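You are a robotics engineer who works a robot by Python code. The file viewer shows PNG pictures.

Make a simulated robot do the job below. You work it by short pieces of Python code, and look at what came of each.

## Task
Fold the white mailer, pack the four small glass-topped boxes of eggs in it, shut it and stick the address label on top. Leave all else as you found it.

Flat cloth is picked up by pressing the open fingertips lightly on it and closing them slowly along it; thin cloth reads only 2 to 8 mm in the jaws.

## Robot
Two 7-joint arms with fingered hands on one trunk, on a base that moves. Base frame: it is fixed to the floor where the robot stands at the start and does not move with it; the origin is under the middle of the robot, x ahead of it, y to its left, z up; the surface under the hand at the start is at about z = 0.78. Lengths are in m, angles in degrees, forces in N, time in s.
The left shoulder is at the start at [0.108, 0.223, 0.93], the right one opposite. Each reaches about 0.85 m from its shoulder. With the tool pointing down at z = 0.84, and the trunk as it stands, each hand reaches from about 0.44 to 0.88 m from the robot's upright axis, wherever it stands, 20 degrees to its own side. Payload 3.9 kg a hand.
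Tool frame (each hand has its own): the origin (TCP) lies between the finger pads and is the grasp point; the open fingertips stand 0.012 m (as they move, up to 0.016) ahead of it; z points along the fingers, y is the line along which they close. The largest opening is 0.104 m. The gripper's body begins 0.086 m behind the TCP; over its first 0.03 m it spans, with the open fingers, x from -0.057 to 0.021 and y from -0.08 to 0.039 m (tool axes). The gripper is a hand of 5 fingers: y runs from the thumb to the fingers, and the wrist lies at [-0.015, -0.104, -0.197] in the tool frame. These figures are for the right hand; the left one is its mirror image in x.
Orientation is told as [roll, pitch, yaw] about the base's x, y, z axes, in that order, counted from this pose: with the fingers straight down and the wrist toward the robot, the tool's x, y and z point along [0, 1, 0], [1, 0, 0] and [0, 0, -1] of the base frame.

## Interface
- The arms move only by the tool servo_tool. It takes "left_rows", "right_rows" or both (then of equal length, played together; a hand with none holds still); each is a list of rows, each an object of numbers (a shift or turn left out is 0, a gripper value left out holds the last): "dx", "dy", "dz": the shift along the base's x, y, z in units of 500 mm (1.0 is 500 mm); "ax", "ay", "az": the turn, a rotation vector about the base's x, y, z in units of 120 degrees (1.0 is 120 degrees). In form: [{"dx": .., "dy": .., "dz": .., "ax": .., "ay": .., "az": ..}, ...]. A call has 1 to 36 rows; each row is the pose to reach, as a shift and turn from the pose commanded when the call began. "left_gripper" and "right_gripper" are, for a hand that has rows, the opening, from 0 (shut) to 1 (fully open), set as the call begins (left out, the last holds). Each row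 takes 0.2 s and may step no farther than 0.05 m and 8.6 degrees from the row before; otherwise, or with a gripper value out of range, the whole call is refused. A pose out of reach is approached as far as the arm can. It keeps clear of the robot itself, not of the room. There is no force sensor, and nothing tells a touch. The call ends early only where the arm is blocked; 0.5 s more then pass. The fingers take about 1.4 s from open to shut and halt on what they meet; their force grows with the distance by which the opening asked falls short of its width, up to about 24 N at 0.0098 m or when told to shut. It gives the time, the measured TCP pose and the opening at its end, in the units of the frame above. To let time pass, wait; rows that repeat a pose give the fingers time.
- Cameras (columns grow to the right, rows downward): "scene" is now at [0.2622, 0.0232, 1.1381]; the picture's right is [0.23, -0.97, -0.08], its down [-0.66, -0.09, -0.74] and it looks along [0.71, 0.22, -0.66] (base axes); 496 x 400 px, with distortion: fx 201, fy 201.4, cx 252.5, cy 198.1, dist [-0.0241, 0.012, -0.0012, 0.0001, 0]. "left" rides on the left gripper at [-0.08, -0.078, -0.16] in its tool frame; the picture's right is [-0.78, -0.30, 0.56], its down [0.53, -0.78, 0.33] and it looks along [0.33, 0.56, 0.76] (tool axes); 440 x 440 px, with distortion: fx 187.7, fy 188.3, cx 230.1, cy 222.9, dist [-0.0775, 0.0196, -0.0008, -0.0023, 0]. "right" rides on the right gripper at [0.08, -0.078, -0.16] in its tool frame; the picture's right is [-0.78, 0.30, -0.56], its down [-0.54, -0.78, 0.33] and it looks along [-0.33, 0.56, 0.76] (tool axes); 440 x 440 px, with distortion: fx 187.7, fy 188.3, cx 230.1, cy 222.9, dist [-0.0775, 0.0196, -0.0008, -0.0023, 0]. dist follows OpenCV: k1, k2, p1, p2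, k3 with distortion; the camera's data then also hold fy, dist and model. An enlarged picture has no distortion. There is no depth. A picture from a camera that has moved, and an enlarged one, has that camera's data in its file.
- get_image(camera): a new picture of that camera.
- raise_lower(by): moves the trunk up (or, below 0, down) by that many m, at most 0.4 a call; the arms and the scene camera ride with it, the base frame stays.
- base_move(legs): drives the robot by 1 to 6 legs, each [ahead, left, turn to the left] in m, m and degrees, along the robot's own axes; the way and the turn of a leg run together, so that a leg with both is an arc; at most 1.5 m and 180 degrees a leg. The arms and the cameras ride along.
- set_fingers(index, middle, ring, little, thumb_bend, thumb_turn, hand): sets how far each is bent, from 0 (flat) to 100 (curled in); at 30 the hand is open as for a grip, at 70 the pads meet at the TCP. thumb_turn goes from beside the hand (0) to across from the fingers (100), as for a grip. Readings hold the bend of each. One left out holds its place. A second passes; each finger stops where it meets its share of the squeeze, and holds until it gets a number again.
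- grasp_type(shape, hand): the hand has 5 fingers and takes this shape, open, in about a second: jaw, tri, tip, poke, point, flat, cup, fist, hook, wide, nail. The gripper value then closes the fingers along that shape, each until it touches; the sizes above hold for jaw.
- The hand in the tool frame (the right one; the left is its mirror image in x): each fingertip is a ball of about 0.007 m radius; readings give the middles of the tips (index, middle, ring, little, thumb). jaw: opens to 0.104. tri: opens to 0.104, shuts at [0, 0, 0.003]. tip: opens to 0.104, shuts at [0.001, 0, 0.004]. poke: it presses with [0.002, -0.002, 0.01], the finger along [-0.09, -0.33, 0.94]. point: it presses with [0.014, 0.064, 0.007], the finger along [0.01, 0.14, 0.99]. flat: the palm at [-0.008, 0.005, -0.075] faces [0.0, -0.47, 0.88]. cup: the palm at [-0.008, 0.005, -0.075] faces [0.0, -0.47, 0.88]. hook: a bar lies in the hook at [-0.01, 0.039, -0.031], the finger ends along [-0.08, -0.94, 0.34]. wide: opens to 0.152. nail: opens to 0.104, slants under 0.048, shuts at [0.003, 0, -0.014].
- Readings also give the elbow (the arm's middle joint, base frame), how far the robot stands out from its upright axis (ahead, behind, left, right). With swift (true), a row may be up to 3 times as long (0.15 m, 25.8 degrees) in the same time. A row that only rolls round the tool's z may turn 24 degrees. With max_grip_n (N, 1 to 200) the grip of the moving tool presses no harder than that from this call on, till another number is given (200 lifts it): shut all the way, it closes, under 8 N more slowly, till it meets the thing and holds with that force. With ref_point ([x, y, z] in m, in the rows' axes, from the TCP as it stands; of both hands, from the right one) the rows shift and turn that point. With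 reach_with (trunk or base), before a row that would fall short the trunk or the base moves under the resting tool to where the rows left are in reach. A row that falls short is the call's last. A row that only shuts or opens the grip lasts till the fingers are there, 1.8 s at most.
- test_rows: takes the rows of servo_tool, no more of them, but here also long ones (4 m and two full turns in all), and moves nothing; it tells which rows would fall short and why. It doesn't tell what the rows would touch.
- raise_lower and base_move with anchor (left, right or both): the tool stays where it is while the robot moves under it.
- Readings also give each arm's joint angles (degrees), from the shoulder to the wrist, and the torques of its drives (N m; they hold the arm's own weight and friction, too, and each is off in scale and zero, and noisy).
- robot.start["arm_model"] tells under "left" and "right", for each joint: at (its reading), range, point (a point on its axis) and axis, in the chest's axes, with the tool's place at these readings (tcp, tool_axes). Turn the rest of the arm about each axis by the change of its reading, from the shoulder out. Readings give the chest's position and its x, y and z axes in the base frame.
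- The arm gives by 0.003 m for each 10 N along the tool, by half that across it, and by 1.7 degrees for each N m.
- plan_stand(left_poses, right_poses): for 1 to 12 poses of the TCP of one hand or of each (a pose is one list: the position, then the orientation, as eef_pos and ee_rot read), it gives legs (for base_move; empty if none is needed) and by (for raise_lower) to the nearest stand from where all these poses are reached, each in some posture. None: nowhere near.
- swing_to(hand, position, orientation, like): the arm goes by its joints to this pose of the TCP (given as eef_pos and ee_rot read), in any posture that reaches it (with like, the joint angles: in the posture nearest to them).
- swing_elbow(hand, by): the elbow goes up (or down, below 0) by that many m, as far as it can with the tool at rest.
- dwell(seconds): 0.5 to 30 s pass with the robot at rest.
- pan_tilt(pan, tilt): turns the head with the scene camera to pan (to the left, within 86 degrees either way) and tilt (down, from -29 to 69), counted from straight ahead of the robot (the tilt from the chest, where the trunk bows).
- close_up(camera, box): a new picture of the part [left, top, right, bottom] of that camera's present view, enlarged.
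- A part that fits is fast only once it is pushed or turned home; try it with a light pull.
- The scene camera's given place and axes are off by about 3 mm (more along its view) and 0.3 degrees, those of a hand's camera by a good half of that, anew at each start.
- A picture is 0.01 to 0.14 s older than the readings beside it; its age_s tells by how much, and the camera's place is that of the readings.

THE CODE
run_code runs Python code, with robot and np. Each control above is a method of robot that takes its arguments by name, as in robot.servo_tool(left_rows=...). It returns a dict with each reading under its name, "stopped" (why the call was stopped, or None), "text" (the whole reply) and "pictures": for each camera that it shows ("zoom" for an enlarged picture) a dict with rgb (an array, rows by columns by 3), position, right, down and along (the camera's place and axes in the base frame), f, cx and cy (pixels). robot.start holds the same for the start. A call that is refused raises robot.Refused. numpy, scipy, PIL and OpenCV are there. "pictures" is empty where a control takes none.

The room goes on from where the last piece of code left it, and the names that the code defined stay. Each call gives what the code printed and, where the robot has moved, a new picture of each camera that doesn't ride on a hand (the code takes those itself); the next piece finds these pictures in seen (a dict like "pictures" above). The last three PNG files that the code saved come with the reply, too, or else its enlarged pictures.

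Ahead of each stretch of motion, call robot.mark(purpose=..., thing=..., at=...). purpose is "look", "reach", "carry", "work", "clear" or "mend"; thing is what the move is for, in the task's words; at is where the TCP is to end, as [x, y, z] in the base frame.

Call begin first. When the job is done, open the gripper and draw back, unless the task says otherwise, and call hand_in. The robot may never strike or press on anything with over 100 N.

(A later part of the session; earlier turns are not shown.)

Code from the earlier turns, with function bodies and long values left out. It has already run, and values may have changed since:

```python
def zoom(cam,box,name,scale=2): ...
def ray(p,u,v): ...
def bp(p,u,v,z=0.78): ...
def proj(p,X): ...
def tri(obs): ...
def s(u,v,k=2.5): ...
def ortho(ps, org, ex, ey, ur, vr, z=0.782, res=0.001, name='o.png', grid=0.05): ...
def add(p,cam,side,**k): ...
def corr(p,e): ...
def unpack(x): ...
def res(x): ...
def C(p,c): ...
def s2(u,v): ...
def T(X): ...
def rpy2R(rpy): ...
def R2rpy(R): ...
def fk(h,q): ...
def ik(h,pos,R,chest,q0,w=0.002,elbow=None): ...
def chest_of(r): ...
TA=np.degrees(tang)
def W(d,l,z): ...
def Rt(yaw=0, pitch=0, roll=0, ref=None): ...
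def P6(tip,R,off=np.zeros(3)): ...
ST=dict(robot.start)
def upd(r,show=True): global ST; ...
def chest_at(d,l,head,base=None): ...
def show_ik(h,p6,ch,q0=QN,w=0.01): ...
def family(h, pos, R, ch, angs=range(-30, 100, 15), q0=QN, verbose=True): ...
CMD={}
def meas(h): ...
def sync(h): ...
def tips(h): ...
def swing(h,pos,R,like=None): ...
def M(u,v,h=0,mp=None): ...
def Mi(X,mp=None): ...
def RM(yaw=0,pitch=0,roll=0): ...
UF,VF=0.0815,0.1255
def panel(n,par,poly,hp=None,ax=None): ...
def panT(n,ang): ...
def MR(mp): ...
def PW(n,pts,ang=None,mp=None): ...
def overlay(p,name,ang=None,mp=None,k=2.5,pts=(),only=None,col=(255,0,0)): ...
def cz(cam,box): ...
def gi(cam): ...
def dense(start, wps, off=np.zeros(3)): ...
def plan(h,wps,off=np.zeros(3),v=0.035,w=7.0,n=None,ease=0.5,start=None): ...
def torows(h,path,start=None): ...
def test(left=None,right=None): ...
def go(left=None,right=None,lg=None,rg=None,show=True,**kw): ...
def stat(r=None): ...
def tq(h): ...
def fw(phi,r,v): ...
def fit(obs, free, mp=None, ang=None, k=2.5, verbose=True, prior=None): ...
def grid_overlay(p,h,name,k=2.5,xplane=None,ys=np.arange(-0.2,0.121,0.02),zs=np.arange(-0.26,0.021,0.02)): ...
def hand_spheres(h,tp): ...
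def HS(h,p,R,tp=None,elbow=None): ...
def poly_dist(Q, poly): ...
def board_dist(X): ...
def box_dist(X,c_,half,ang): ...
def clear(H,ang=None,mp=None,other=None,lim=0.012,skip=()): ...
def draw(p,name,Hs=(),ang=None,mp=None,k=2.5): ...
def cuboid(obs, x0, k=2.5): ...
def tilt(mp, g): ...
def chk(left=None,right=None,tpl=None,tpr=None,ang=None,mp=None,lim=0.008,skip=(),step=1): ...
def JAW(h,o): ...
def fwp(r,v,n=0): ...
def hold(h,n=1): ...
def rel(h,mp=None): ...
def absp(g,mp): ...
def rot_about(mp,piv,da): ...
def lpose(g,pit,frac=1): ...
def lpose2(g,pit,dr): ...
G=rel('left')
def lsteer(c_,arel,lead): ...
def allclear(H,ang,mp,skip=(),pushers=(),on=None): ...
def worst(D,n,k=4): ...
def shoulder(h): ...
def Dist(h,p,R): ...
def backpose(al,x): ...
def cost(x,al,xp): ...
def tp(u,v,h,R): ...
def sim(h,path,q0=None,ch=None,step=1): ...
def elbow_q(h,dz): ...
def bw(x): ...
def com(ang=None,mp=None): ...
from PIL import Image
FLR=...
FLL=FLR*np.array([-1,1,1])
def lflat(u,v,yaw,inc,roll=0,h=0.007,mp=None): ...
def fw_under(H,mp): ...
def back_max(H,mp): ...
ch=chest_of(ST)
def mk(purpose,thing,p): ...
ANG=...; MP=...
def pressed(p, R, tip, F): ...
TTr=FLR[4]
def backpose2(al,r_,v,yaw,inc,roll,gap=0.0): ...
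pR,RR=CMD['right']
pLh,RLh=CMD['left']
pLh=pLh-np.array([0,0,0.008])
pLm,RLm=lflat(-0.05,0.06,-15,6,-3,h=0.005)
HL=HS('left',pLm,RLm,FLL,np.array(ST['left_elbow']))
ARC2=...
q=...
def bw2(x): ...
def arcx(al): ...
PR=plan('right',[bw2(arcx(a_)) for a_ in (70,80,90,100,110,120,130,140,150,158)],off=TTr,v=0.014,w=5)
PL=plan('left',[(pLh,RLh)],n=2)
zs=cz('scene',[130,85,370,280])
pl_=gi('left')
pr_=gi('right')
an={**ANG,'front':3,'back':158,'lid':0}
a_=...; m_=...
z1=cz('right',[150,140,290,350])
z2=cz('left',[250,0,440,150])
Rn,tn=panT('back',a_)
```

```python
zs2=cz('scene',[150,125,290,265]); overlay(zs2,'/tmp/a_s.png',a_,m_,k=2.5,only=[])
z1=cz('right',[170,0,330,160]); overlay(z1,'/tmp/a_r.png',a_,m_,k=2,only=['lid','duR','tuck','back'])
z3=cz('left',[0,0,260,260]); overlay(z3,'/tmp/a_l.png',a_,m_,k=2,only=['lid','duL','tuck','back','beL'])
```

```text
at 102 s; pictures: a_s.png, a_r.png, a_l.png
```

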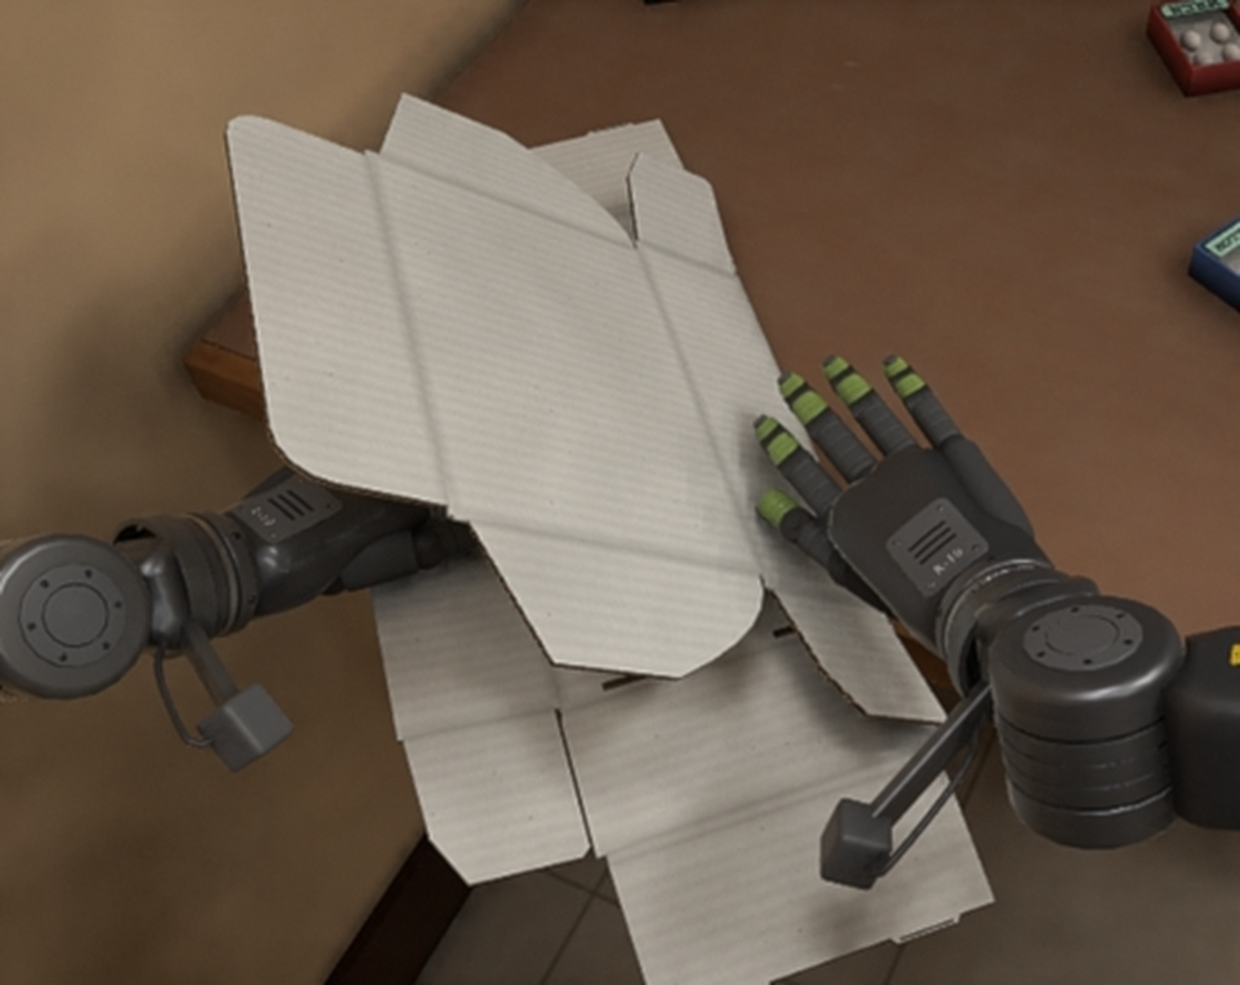

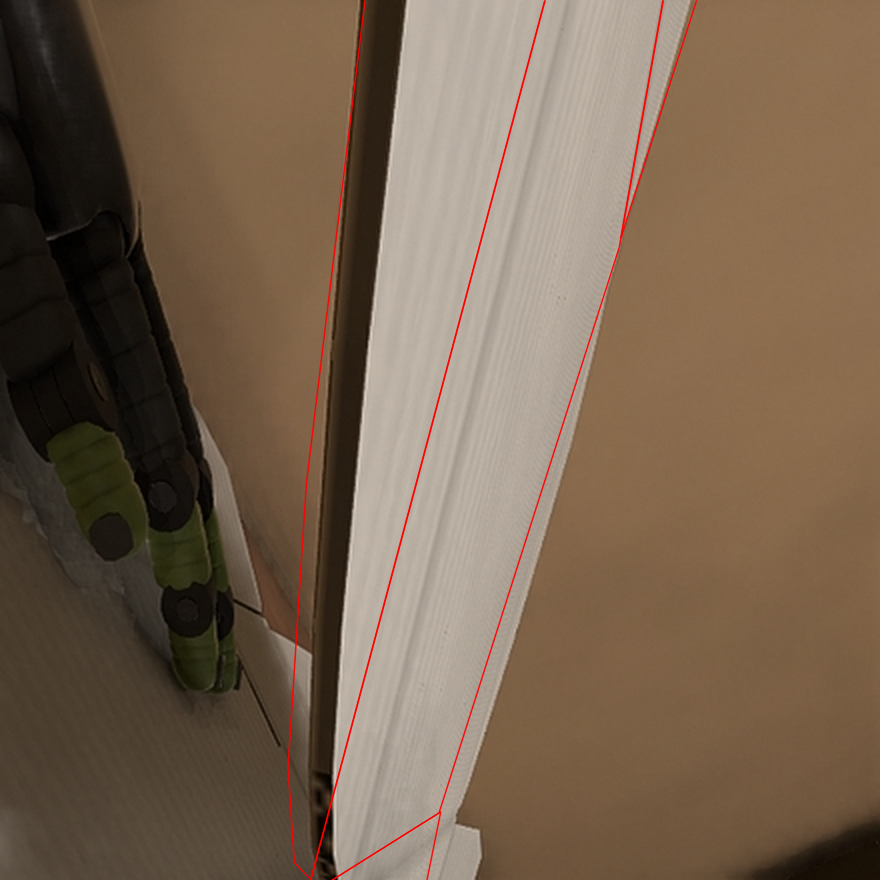

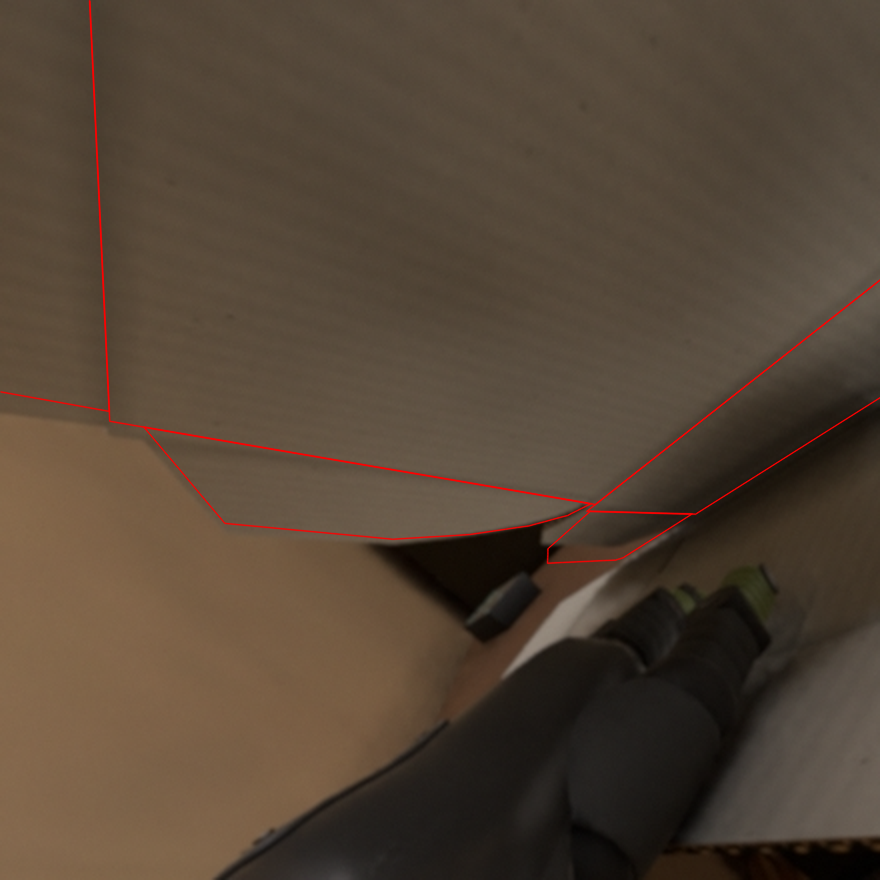

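```python
MP=m_
def bw3(al,gap,orient):
    x=arcx(orient); x[0]=al; p,R,an=backpose2(*x,gap=gap); return (p+R@TTr,R)
print(Mi(CMD['right'][0]+CMD['right'][1]@TTr), Mi(bw3(141,-0.017,158)[0]), Mi(bw3(155,-0.018,166)[0]))
PR=plan('right',[bw3(148,-0.018,162),bw3(155,-0.019,166)],off=TTr,n=3)
mk('work','white mailer (back wall)',PR[-1][0])
tqr=tq('right')
r=go(right=PR+[PR[-1]])
print(tqr,tq('right'),ST['right_fingertips'][4])
Rn,tn=panT('back',{**ANG,'back':150}); print(Mi(tips('right')).round(4))
zs=cz('scene',[130,85,370,280]); pl_=gi('left'); pr_=gi('right')
an={**ANG,'front':6,'back':150,'lid':0}
overlay(zs,'/tmp/a_s.png',an,k=2.5); overlay(pl_,'/tmp/a_l.png',an,k=2); overlay(pr_,'/tmp/a_r.png',an,k=2)
```

```text
[ 0.0318 -0.08    0.0321] [ 0.0323 -0.08    0.0322] [ 0.026  -0.08    0.0182]
left T [-0.0396  0.1949  0.7335] err mm [ 3.7 -2.9 11.3] deg [-0.5 -2.9  0.5] w 0.096 elb [-0.47  0.1   1.01] q [ 18  58 -46  91  90 -12 -35]
right T [0.0395 0.4289 0.7749] err mm [ 2.2 -3.2 11.1] deg [ 3.7 -0.7 -0.3] w 0.0 elb [-0.04  0.82  1.01] q [  61   20 -103   98  -10  -57   64]
t 103.1 
[10.58 -3.32  3.59  3.33 -0.19  1.21 -0.25] [ 5.47 -5.01 -0.94  2.82  1.37  1.89 -0.86] [0.0319, 0.0606, -0.0488]
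[[ 0.051  -0.0309  0.0393]
 [ 0.0696 -0.0147  0.0478]
 [ 0.0906 -0.02    0.058 ]
 [ 0.1129 -0.0404  0.0706]
 [ 0.0382 -0.0761  0.0394]]
at 103 s; pictures: scene, a_s.png, a_l.png, a_r.png
```

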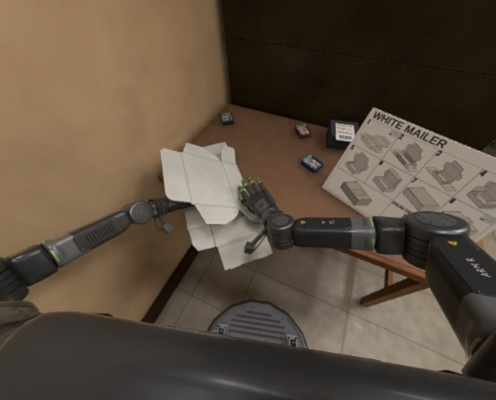

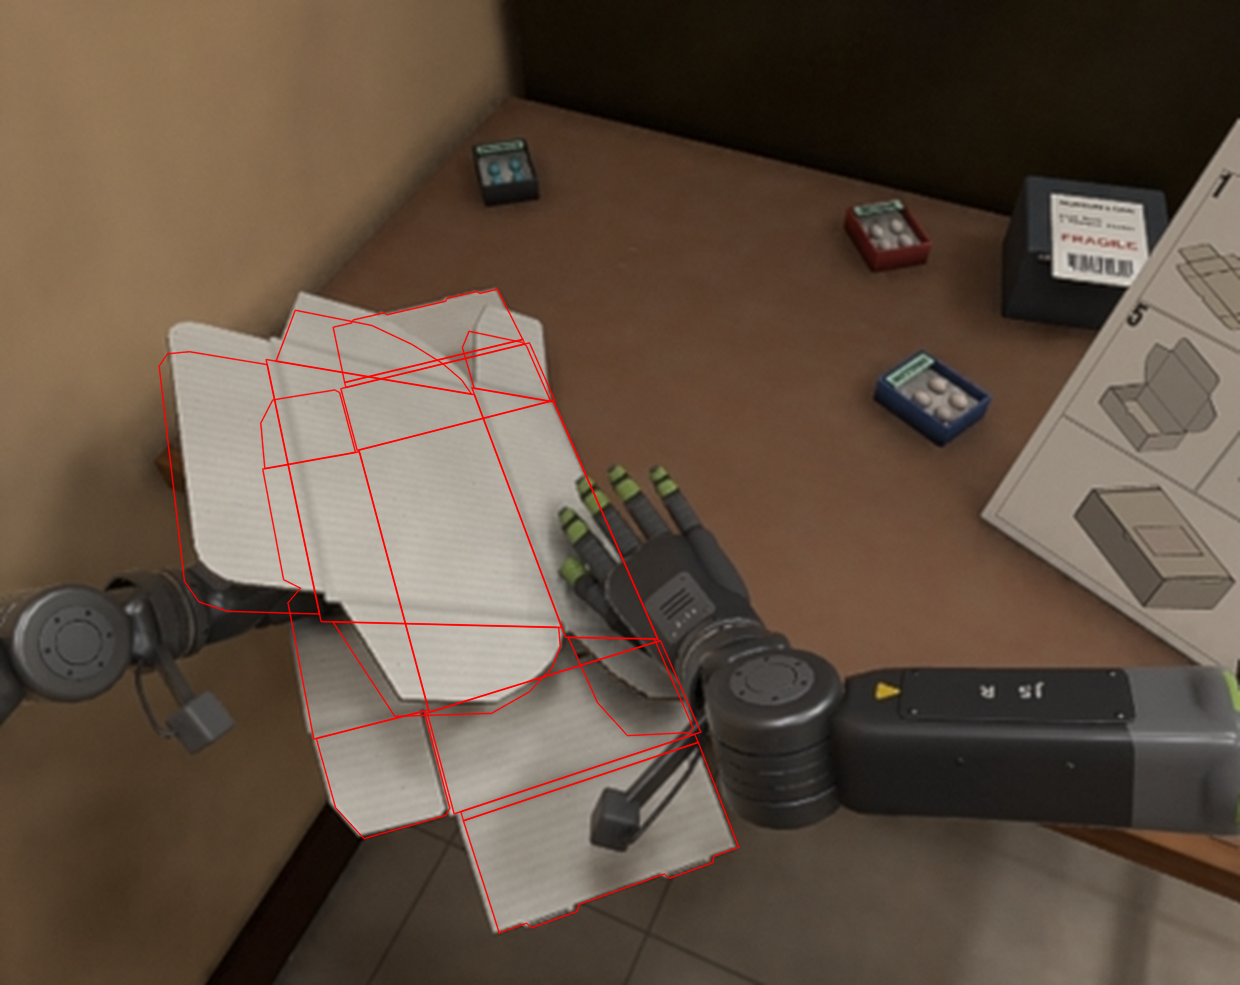

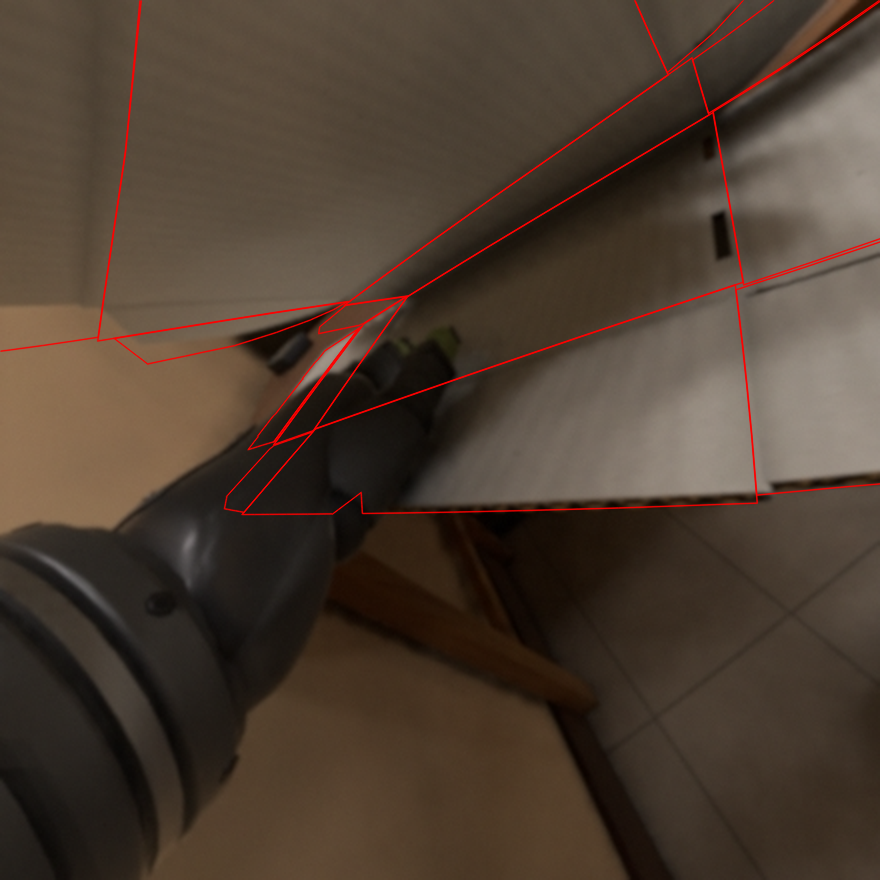

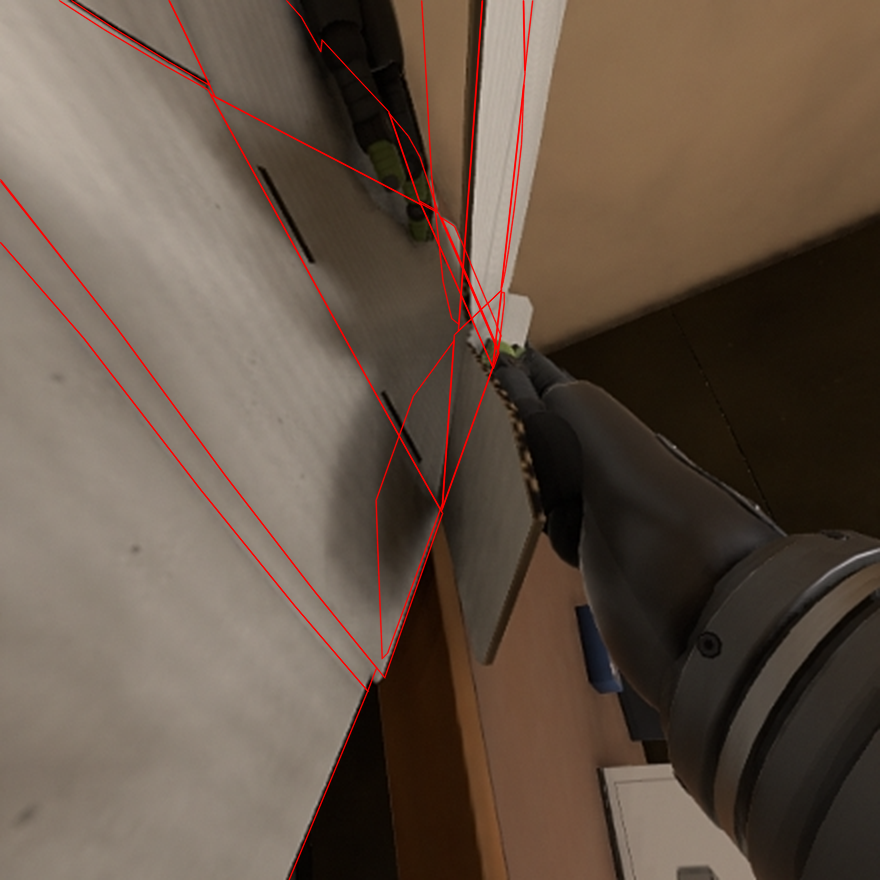

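```python
e0=meas('right')[0].copy()
upd(robot.dwell(seconds=5),False); print('creep mm',((meas('right')[0]-e0)*1000).round(1)); 
PR=plan('right',[bw3(140,-0.012,150),bw3(125,-0.006,130),bw3(110,-0.003,110),bw3(95,0,95),bw3(80,0.003,80),bw3(68,0.006,70)],off=TTr,v=0.016,w=5)
mk('work','white mailer (back wall)',PR[-1][0])
r=go(right=PR)
zs=cz('scene',[130,85,370,280]); pl_=gi('left'); pr_=gi('right')
an={**ANG,'front':6,'back':75,'lid':0}
overlay(zs,'/tmp/a_s.png',an,k=2.5); overlay(pl_,'/tmp/a_l.png',an,k=2); overlay(pr_,'/tmp/a_r.png',an,k=2)
```

```text
creep mm [0.5 1.6 2. ]
left T [-0.0402  0.1946  0.7329] err mm [ 3.2 -2.4 10.7] deg [-0.6 -3.2  0.4] w 0.0001 elb [-0.47  0.1   1.01] q [ 18  58 -46  91  90 -12 -36]
right T [0.1039 0.4762 0.7745] err mm [-1.1  1.  -1.2] deg [-0.1 -0.2 -0.2] w 0.0 elb [-0.04  0.9   1.05] q [  65   34 -101   90   -4  -20   66]
t 111.3
at 111 s; pictures: scene, a_s.png, a_l.png, a_r.png
```

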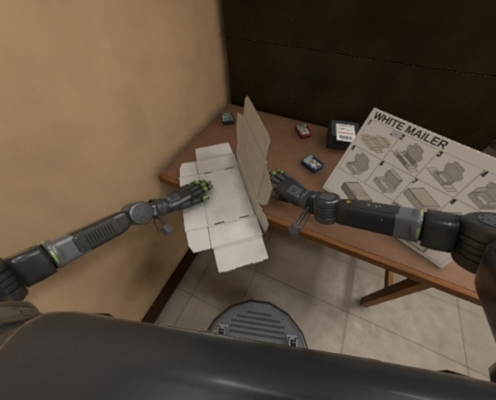

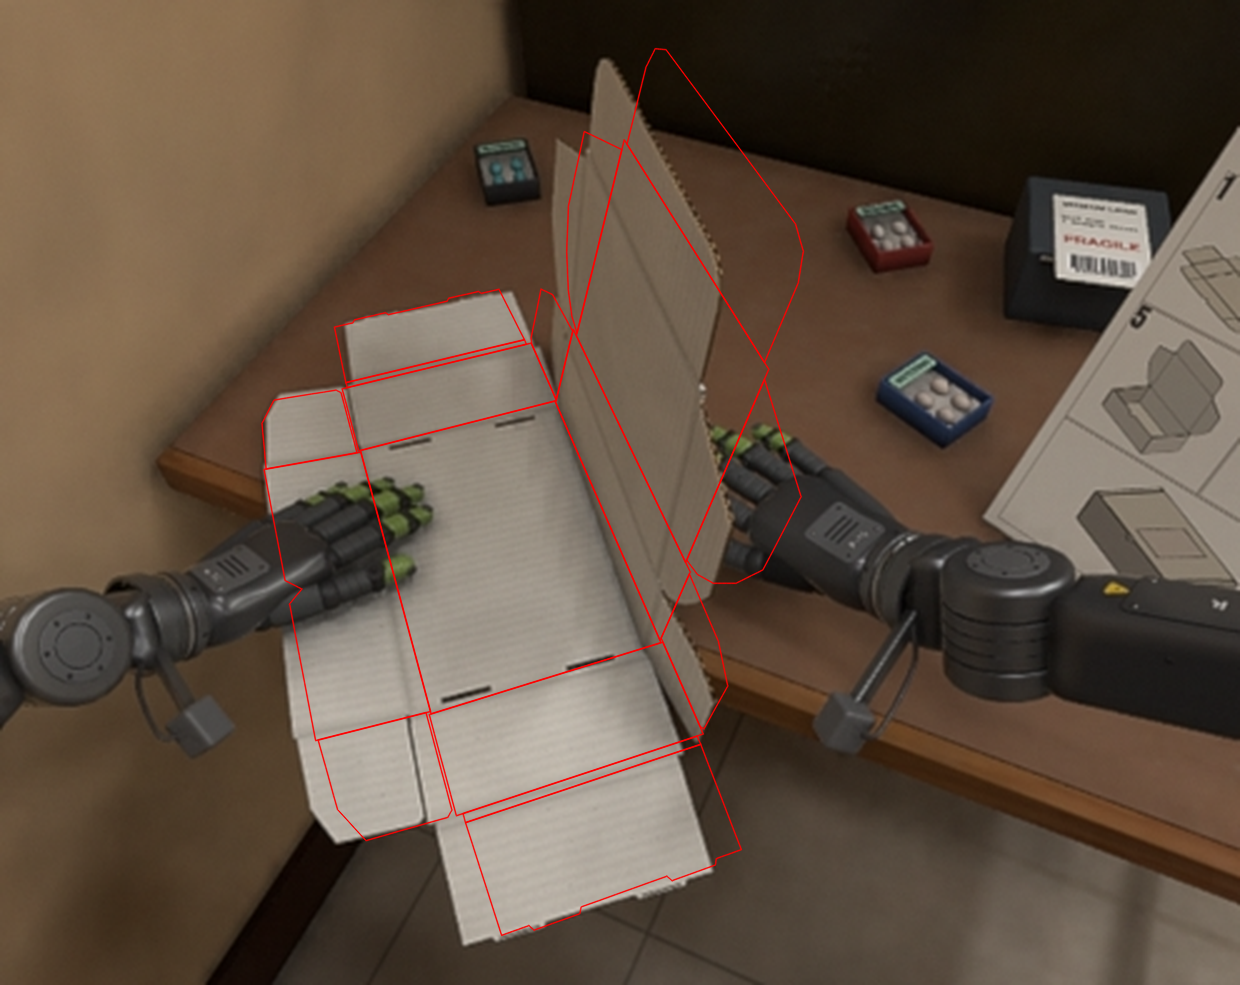

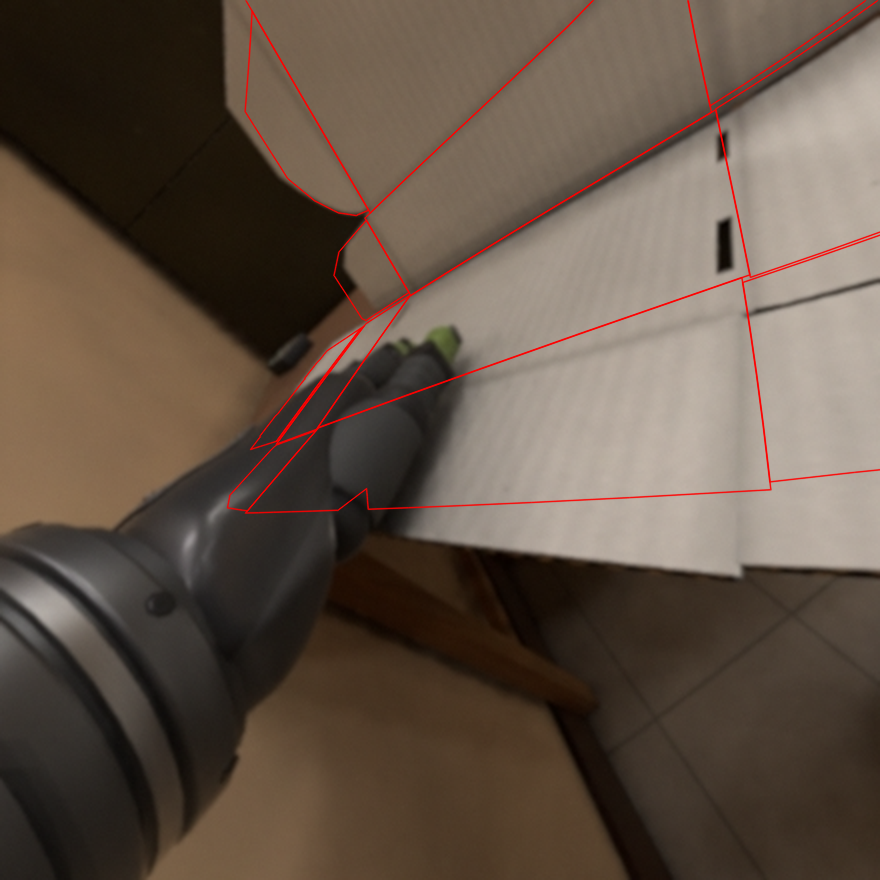

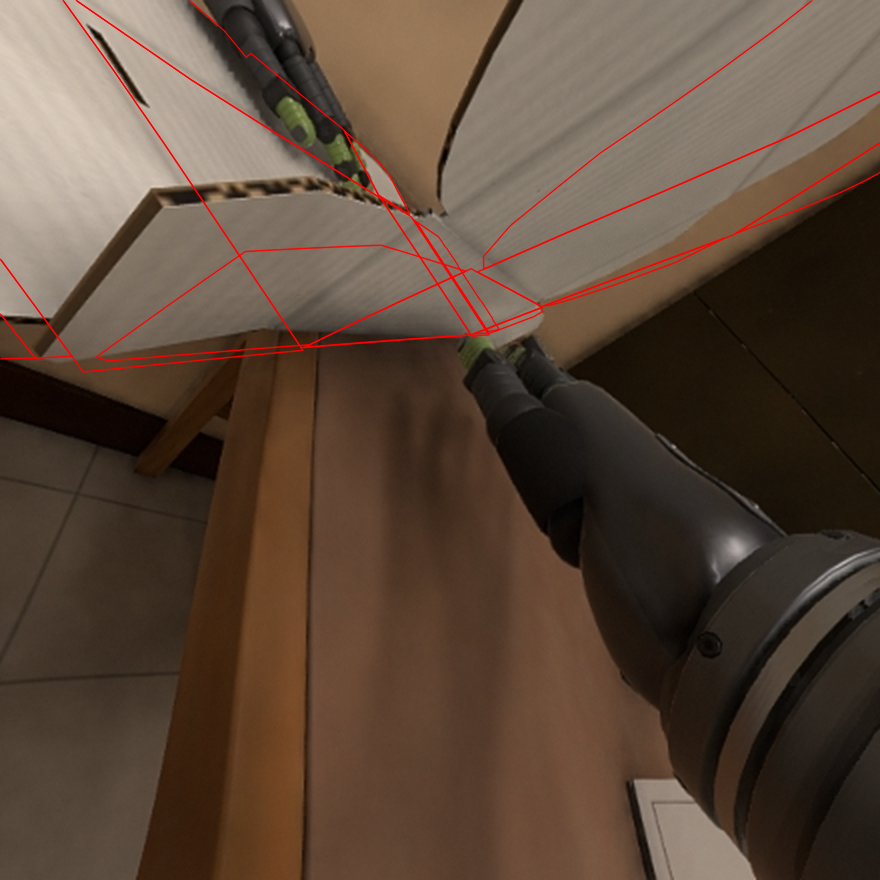

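```python
MP,ANG=fit([(zs,'lid',(0.3158,0.1155),(585,156)),(zs,'duL',(0.286,0.1806),(557,140)),(zs,'lid',(0.3158,-0.1155),(701,388)),(zs,'back',(0.1565,-0.1236,0),(667,594)),
 (zs,'inR',(-0.0755,-0.2805),(464,943)),(zs,'inR',(0.0755,-0.2805),(711,868)),(zs,'inL',(0.0755,0.2805),(512,293)),(zs,'inL',(-0.0755,0.2805),(344,324)),(zs,'feR',(-0.1383,-0.2),(334,842)),
 (pl_,'front',(-0.1561,-0.1236),(742,573),2),(pl_,'floor',(-0.0815,-0.1255),(745,314),2),(pr_,'beR',(0.1383,-0.2,-0.003),(161,207),2),(pr_,'back',(0.1565,-0.1236,-0.003),(432,216),2),(pl_,'beL',(0.1383,0.2),(343,265),2)],['x','y','a','back','lid','front','beR','beL'],ang={**ANG,'back':83,'front':6})
overlay(zs,'/tmp/a_s.png',k=2.5); overlay(pl_,'/tmp/a_l.png',k=2); overlay(pr_,'/tmp/a_r.png',k=2)
print(com(), T(com()) if np.size(com())==3 else '')
```

```text
{'x': 466.6, 'y': 333.4, 'a': -66.0, 'back': 78.7, 'lid': 4.9, 'front': 6.6, 'beR': -9.0, 'beL': -7.5} res [-0.1 -2.9  0.4 -0.7 -0.1  2.1 -0.4 -1.6 -1.   1.9 -0.6  2.3 -1.3 -0.1 -0.6  0.3 -0.3  0.8 -2.1  0.6  3.3 -3.5  1.  -0.6  0.7  0.4  0.5  0.8] centreT [0.0339 0.2812 0.7836] rel -49.2
Traceback (most recent call last):
  File "code90", line 6, in <module>
    print(com(), T(com()) if np.size(com())==3 else '')
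                             ~~~~~~~^^^^^^^
ValueError: setting an array element with a sequence. The requested array has an inhomogeneous shape after 1 dimensions. The detected shape was (2,) + inhomogeneous part.
at 111 s; pictures: a_s.png, a_l.png, a_r.png
```

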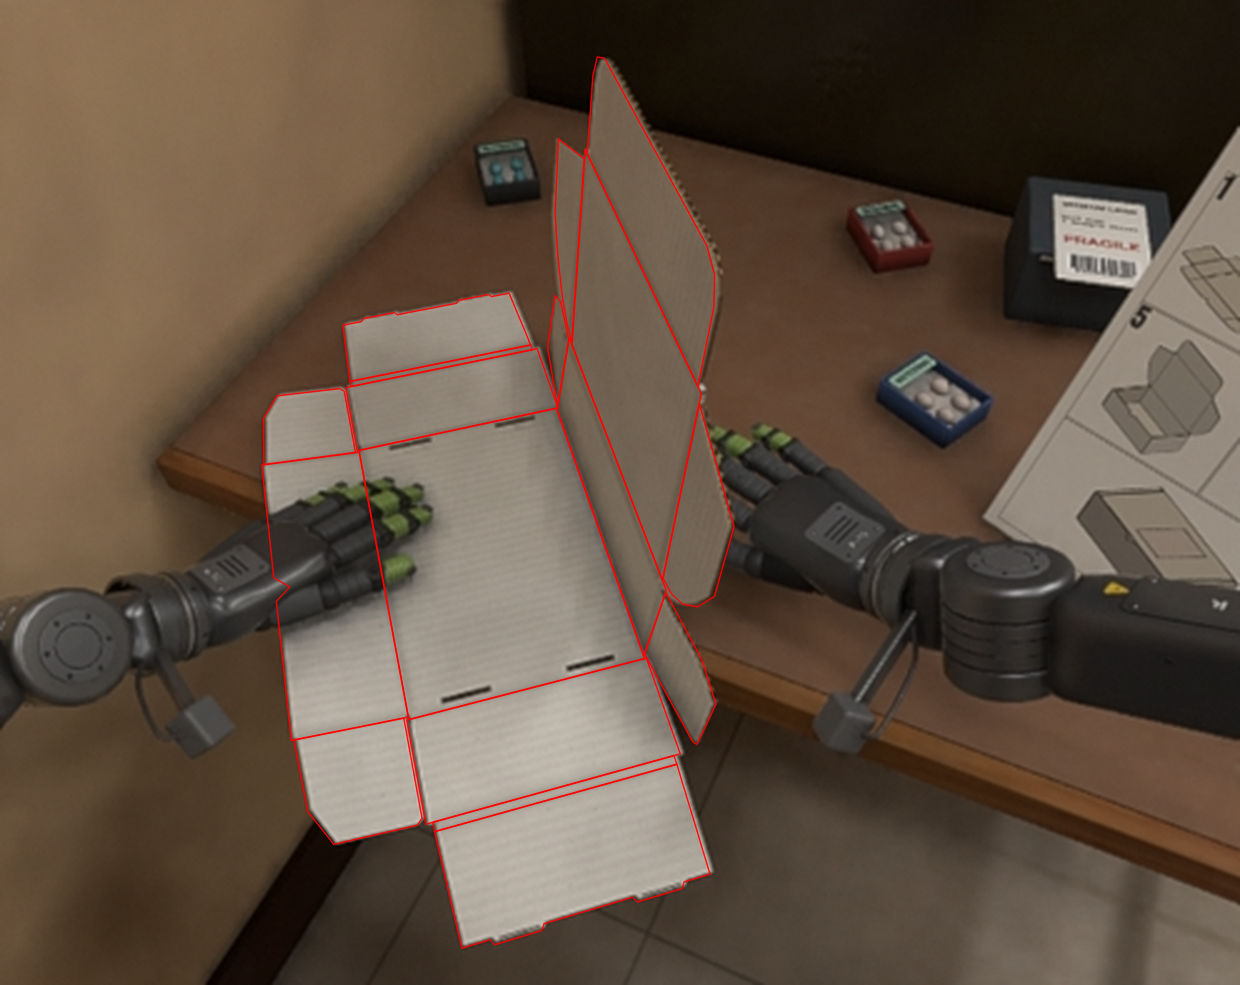

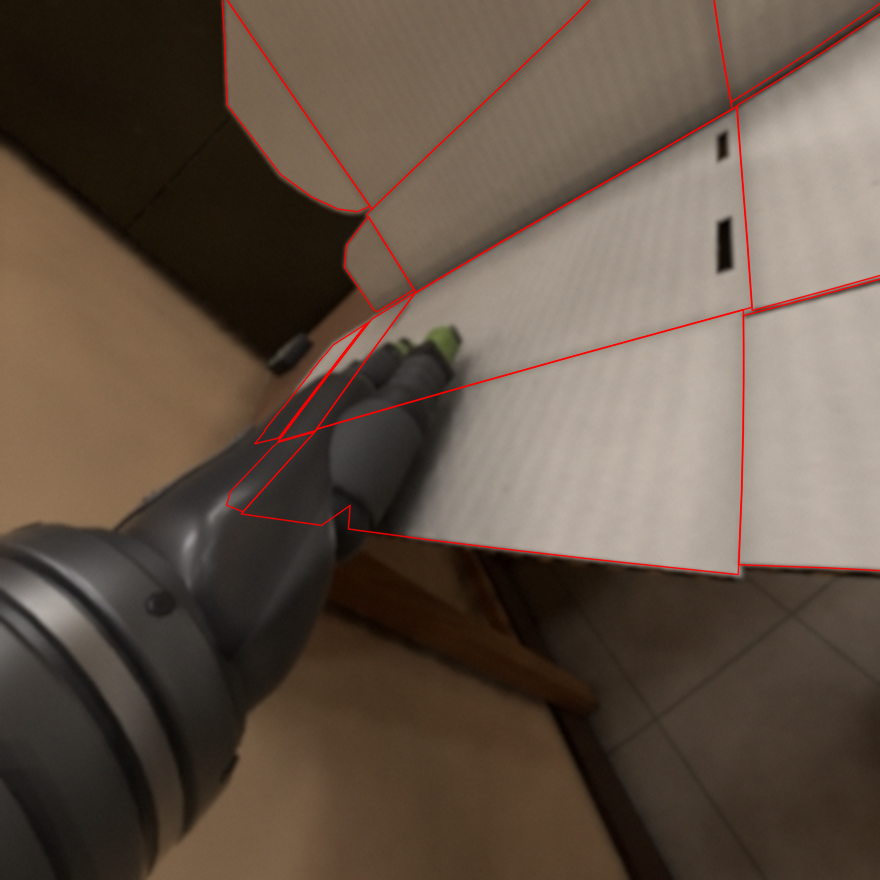

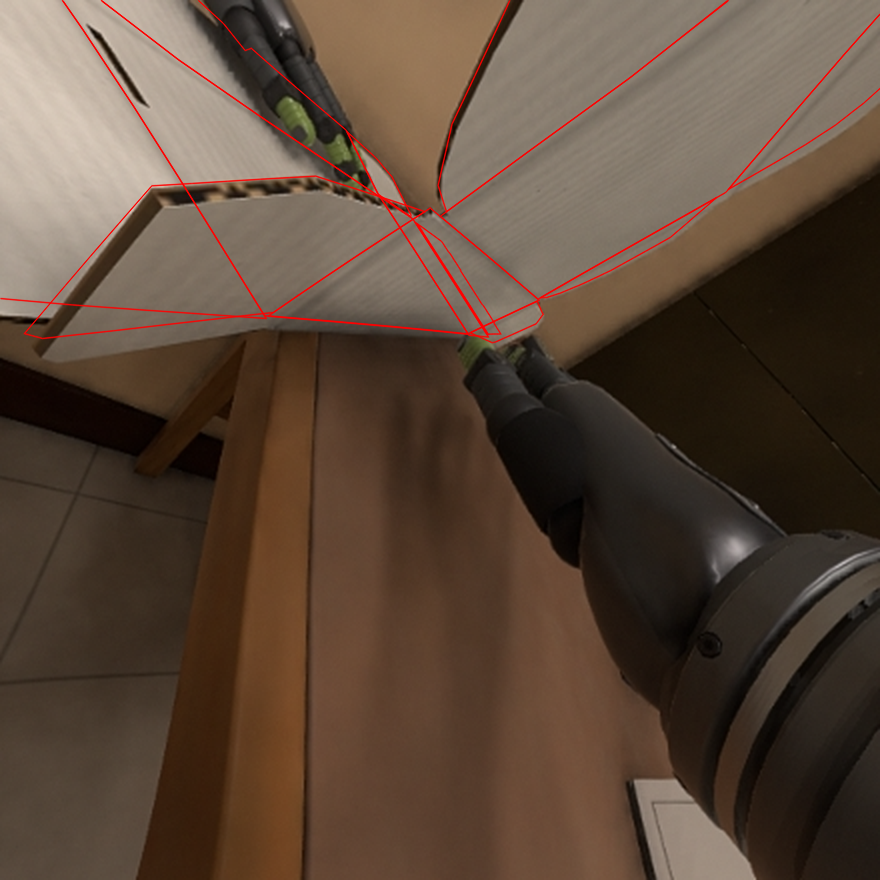

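```python
print(com(), G)
ANG['front']=33
def wallpinch(r_,v,yaw,pitch,back=0,ang=None,mp=None):
    R=Rt(yaw,pitch); return PW('front',[(-UF-r_,v,-0.0015)],ang,mp)[0]-R[:,2]*back,R
pa_,Ra_=lflat(-0.048,0.061,-13,20,-2,h=0.004); pb_,Rb_=lflat(-0.06,0.05,-14,17,-1,h=0.06)
ppre,Rpre=wallpinch(0.047,-0.05,-22,-47,back=0.05)
A=plan('left',[(pa_+Ra_@FLL[1],Ra_),(pb_+Rb_@FLL[1],Rb_),(ppre+Rpre@FLL[1],Rpre)],off=FLL[1],v=0.03,w=7)
qa=sim('left',A)
for i,(p,R) in enumerate(A): print(i,clear(HS('left',p,R,FLL),lim=0.012))
print('jaw',clear(HS('left',ppre,Rpre,JAW('left',1)),lim=0.03))
pg,Rg=wallpinch(0.047,-0.05,-22,-47); print(clear(HS('left',pg,Rg,JAW('left',0.5)),lim=0.015),clear(HS('left',pg,Rg,JAW('left',0.03)),lim=0.006))
# right hand: away to the right, to a hover from which it comes in as holder
MT=dict(c=W(0.06,0.40,0.7836),a=TA-18,p=0,r=0)
Rh=Rt(88,-15,0,ref=MT['a']); ph=M(0.035,-0.045,0.003,MT); print(T(ph))
family('right',ph,Rh,chest_of(ST),angs=range(15,90,15),q0=np.array(ST['right_joint angles']))
print(clear(HS('right',ph,Rh,JAW('right',0.27)),{**ANG,'front':146},MT,lim=0.02))
```

```text
(array([0.4789, 0.3058, 0.8448]), np.float64(0.21485937)) (array([-0.1137, -0.0198,  0.0319]), array([[ 0.0601,  0.7271,  0.6839],
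       [ 0.9982, -0.0426, -0.0425],
       [-0.0017,  0.6852, -0.7284]]))
0 [ 19.  58. -44.  93.  75. -21. -19.] [-0.47  0.1   1.01] 
1 [ 21.  58. -42.  98.  61. -32.  -3.] [-0.46  0.1   1.01] 
2 [ 19.  62. -40. 103.  62. -32.  -2.] [-0.48  0.09  1.03] 
3 [ 18.  66. -38. 107.  62. -31.   0.] [-0.49  0.09  1.04] 
4 [ 13.  71. -39. 108.  67. -18.  -4.] [-0.51  0.08  1.07] 
5 [  7.  74. -37. 109.  88.  -7. -26.] [-0.52  0.08  1.08] 
6 [-15.  59.  -7. 109. 107. -18. -57.] [-0.57  0.12  1.01] 
7 [-20.  48.   4. 108. 115. -27. -73.] [-0.59  0.16  0.97] 
8 [-21.  40.  11. 106. 121. -36. -84.] [-0.59  0.2   0.94] 
9 [-22.  37.  13. 105. 123. -39. -88.] [-0.59  0.22  0.93] 
min elbow l 0.077
0 {'floor:index': -6, 'floor:indexT': -7, 'floor:middle': -8, 'floor:middleT': -4, 'floor:ring': -7, 'floor:ringT': -5, 'floor:littleT': 8, 'floor:thumb': 3, 'floor:thumbT': 3, 'front:palm': -16, 'front:index': -1, 'front:middle': -8, 'front:ring': -9, 'front:ringT': 10, 'front:little': -2, 'front:littleT': -3, 'front:thumb': -13, 'table:index': -2, 'table:indexT': -6, 'table:middle': -6, 'table:middleT': -7, 'table:ring': -4, 'table:ringT': -7, 'table:little': 0, 'table:littleT': -2}
1 {'floor:index': 7, 'floor:indexT': 2, 'floor:middle': 2, 'floor:middleT': -3, 'floor:ring': 6, 'floor:ringT': 0, 'front:palm': -6, 'front:middle': 10, 'front:ring': 4, 'front:ringT': 11, 'front:little': -7, 'front:littleT': -1, 'front:thumb': -9, 'table:index': 10, 'table:indexT': 5, 'table:middle': 6, 'table:middleT': 1, 'table:ring': 9, 'table:ringT': 3}
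2 {}
3 {}
4 {}
5 {}
6 {}
7 {}
8 {}
9 {}
jaw {}
{} {'front:indexT': 0, 'front:middle': 6, 'front:middleT': -4, 'front:ring': 2, 'front:ringT': -6, 'front:little': 1, 'front:littleT': -7, 'front:thumb': 6, 'front:thumbT': 0}
[0.0794 0.4536 0.7866]
  15 [ 51.  29. -72.  87.  53. -33.   2.] err 0.000 0.0 elbow [-0.07  0.88  0.99] D 0.48
  30 [ 35.  20. -47.  87.  49. -47. -15.] err 0.000 0.0 elbow [-0.13  0.85  0.93] D 0.48
  45 [ 36.  21. -49.  87.  50. -46. -14.] err 0.000 0.0 elbow [-0.12  0.86  0.93] D 0.48
  60 [ 45.  27. -63.  87.  53. -37.  -4.] err 0.000 0.0 elbow [-0.09  0.88  0.97] D 0.48
  75 [ 56.  30. -79.  87.  53. -29.   8.] err 0.000 0.0 elbow [-0.06  0.88  1.01] D 0.48
{'floor:index': 7, 'floor:indexT': -2, 'floor:middle': 8, 'floor:middleT': -2, 'floor:ring': 11, 'floor:ringT': 2, 'floor:littleT': 15, 'floor:thumb': -6, 'floor:thumbT': -5, 'back:palm': 9, 'back:ring': 14, 'back:ringT': 13, 'back:little': 1, 'back:littleT': 1, 'lid:palm': 9, 'lid:little': 6, 'duR:palm': 10, 'duR:flange': 16, 'duR:wrist': 0, 'table:index': 10, 'table:indexT': 1, 'table:middle': 11, 'table:middleT': 1, 'table:ring': 14, 'table:ringT': 5, 'table:littleT': 18, 'table:thumb': -2, 'table:thumbT': -8}
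at 111 s; pictures: none, as the robot has not moved
```

```python
A1=plan('left',[(pa_+Ra_@FLL[1],Ra_),(pb_+Rb_@FLL[1],Rb_)],off=FLL[1],v=0.025,w=6)
pR,RR=CMD['right']
Rw=Rt(58,-12,0); pw=W(-0.02,0.70,0.875)
B=plan('right',[(W(0.10,0.58,0.785),Rt(68,-21,-10)),(W(0.03,0.67,0.83),Rt(62,-16,-4)),(pw,Rw)],v=0.04)
chk(right=B,tpr=FLR,lim=0.025); qr=sim('right',B)
print(len(A1),len(B))
print('jaw at wait',clear(HS('right',pw,Rw,JAW('right',1)),ANG,MT,lim=0.05),clear(HS('right',pw,Rw,FLR),ANG,MT,lim=0.05))
qa=sim('left',A1)
ch=chest_of(ST)
qe,_,_,pts=ik('left',*A1[-1],ch,qa,w=0.0002,elbow=W(-0.47,0.19,0.93)); print(qe.round(0),T(pts[3]))
ppre,Rpre=wallpinch(0.047,-0.05,-20,-40,back=0.05)
A2=plan('left',[(ppre+Rpre@FLL[1],Rpre)],off=FLL[1],v=0.035,w=7,start=A1[-1]); sim('left',A2,q0=qe)
for i,(p,R) in enumerate(A2): print(i,clear(HS('left',p,R,FLL),lim=0.012))
```

```text
end q {'left': array([ 19.,  57., -47.,  89.,  90., -15., -34.]), 'right': array([  92.,   79., -123.,  135.,   30.,  -24.,   46.])}
0 [  66.   36. -102.   92.   -4.  -18.   66.] [-0.04  0.91  1.06] 
1 [  66.   42. -102.   96.   -4.  -17.   66.] [-0.05  0.94  1.06] 
2 [  65.   48. -102.   99.   -4.  -15.   66.] [-0.06  0.97  1.07] 
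3 [  68.   54. -104.  106.   -2.  -16.   66.] [-0.08  1.    1.09] 
4 [  71.   60. -108.  112.    2.  -18.   65.] [-0.09  1.02  1.11] 
5 [  75.   66. -112.  118.    6.  -18.   63.] [-0.11  1.05  1.13] 
6 [  82.   71. -117.  125.   13.  -19.   58.] [-0.13  1.07  1.15] 
7 [  89.   76. -121.  132.   24.  -22.   51.] [-0.15  1.09  1.17] 
8 [  92.   79. -123.  135.   30.  -24.   46.] [-0.16  1.09  1.17] 
min elbow l 0.911
5 9
jaw at wait {} {}
0 [ 19.  58. -45.  92.  76. -20. -20.] [-0.47  0.1   1.01] 
1 [ 20.  58. -42.  97.  63. -30.  -5.] [-0.46  0.1   1.01] 
2 [ 20.  61. -41. 101.  62. -32.  -2.] [-0.47  0.1   1.02] 
3 [ 19.  64. -39. 105.  62. -31.  -1.] [-0.48  0.09  1.04] 
4 [ 18.  66. -38. 107.  62. -31.   0.] [-0.49  0.08  1.05] 
min elbow l 0.085
[  4.  48. -10. 107.  60. -49. -16.] [-0.4991  0.1441  0.9588]
0 [  0.  49.  -7. 108.  63. -46. -18.] [-0.51  0.15  0.96] 
1 [ -7.  49.  -3. 110.  70. -39. -25.] [-0.54  0.15  0.96] 
2 [-13.  48.   2. 111.  79. -35. -36.] [-0.56  0.16  0.96] 
3 [-17.  44.   7. 111.  89. -34. -50.] [-0.58  0.18  0.95] 
4 [-20.  38.  13. 111.  99. -37. -62.] [-0.59  0.21  0.94] 
5 [-21.  35.  15. 111. 103. -39. -68.] [-0.59  0.22  0.93] 
min elbow l 0.145
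0 {}
1 {}
2 {}
3 {}
4 {}
5 {}
at 111 s; pictures: none, as the robot has not moved
```

```python
Rw=Rt(68,-18,0); pw=W(0.06,0.66,0.835)
B=plan('right',[(W(0.095,0.57,0.79),Rt(70,-21,-8)),(pw,Rw)],v=0.04)
chk(right=B,tpr=FLR,lim=0.025); qr=sim('right',B,step=3)
pb_,Rb_=lflat(-0.05,0.05,-13,18,-1,h=0.065)
A1=plan('left',[(pa_+Ra_@FLL[1],Ra_),(pb_+Rb_@FLL[1],Rb_)],off=FLL[1],v=0.025,w=6)
mk('clear','white mailer',pw)
r=go(left=A1,right=B)
zs=cz('scene',[130,85,370,280]); pl_=gi('left')
overlay(zs,'/tmp/a_s.png',k=2.5); overlay(pl_,'/tmp/a_l.png',k=2)
```

```text
end q {'left': array([ 19.,  57., -47.,  89.,  90., -15., -34.]), 'right': array([  91.,   63., -127.,  111.,    7.,   -1.,   68.])}
0 [  66.   36. -102.   92.   -3.  -18.   66.] [-0.04  0.91  1.06] 
3 [  72.   52. -108.  102.    1.  -10.   66.] [-0.07  0.99  1.1 ] 
6 [  91.   63. -127.  111.    7.   -1.   68.] [-0.09  1.04  1.17] 
min elbow l 0.909
left T [-0.0591  0.2005  0.8088] err mm [ 0.3  1.5 -1.9] deg [-0.1  0.   0.1] w 0.0001 elb [-0.47  0.08  1.05] q [ 23  67 -44 109  57 -32   8]
right T [0.0607 0.6579 0.8363] err mm [1.3 1.8 1.3] deg [-0.3 -0.2 -0.4] w 0.0 elb [-0.09  1.04  1.16] q [  91   64 -126  112   12   -2   63]
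t 114.2
at 114 s; pictures: scene, a_s.png, a_l.png
```

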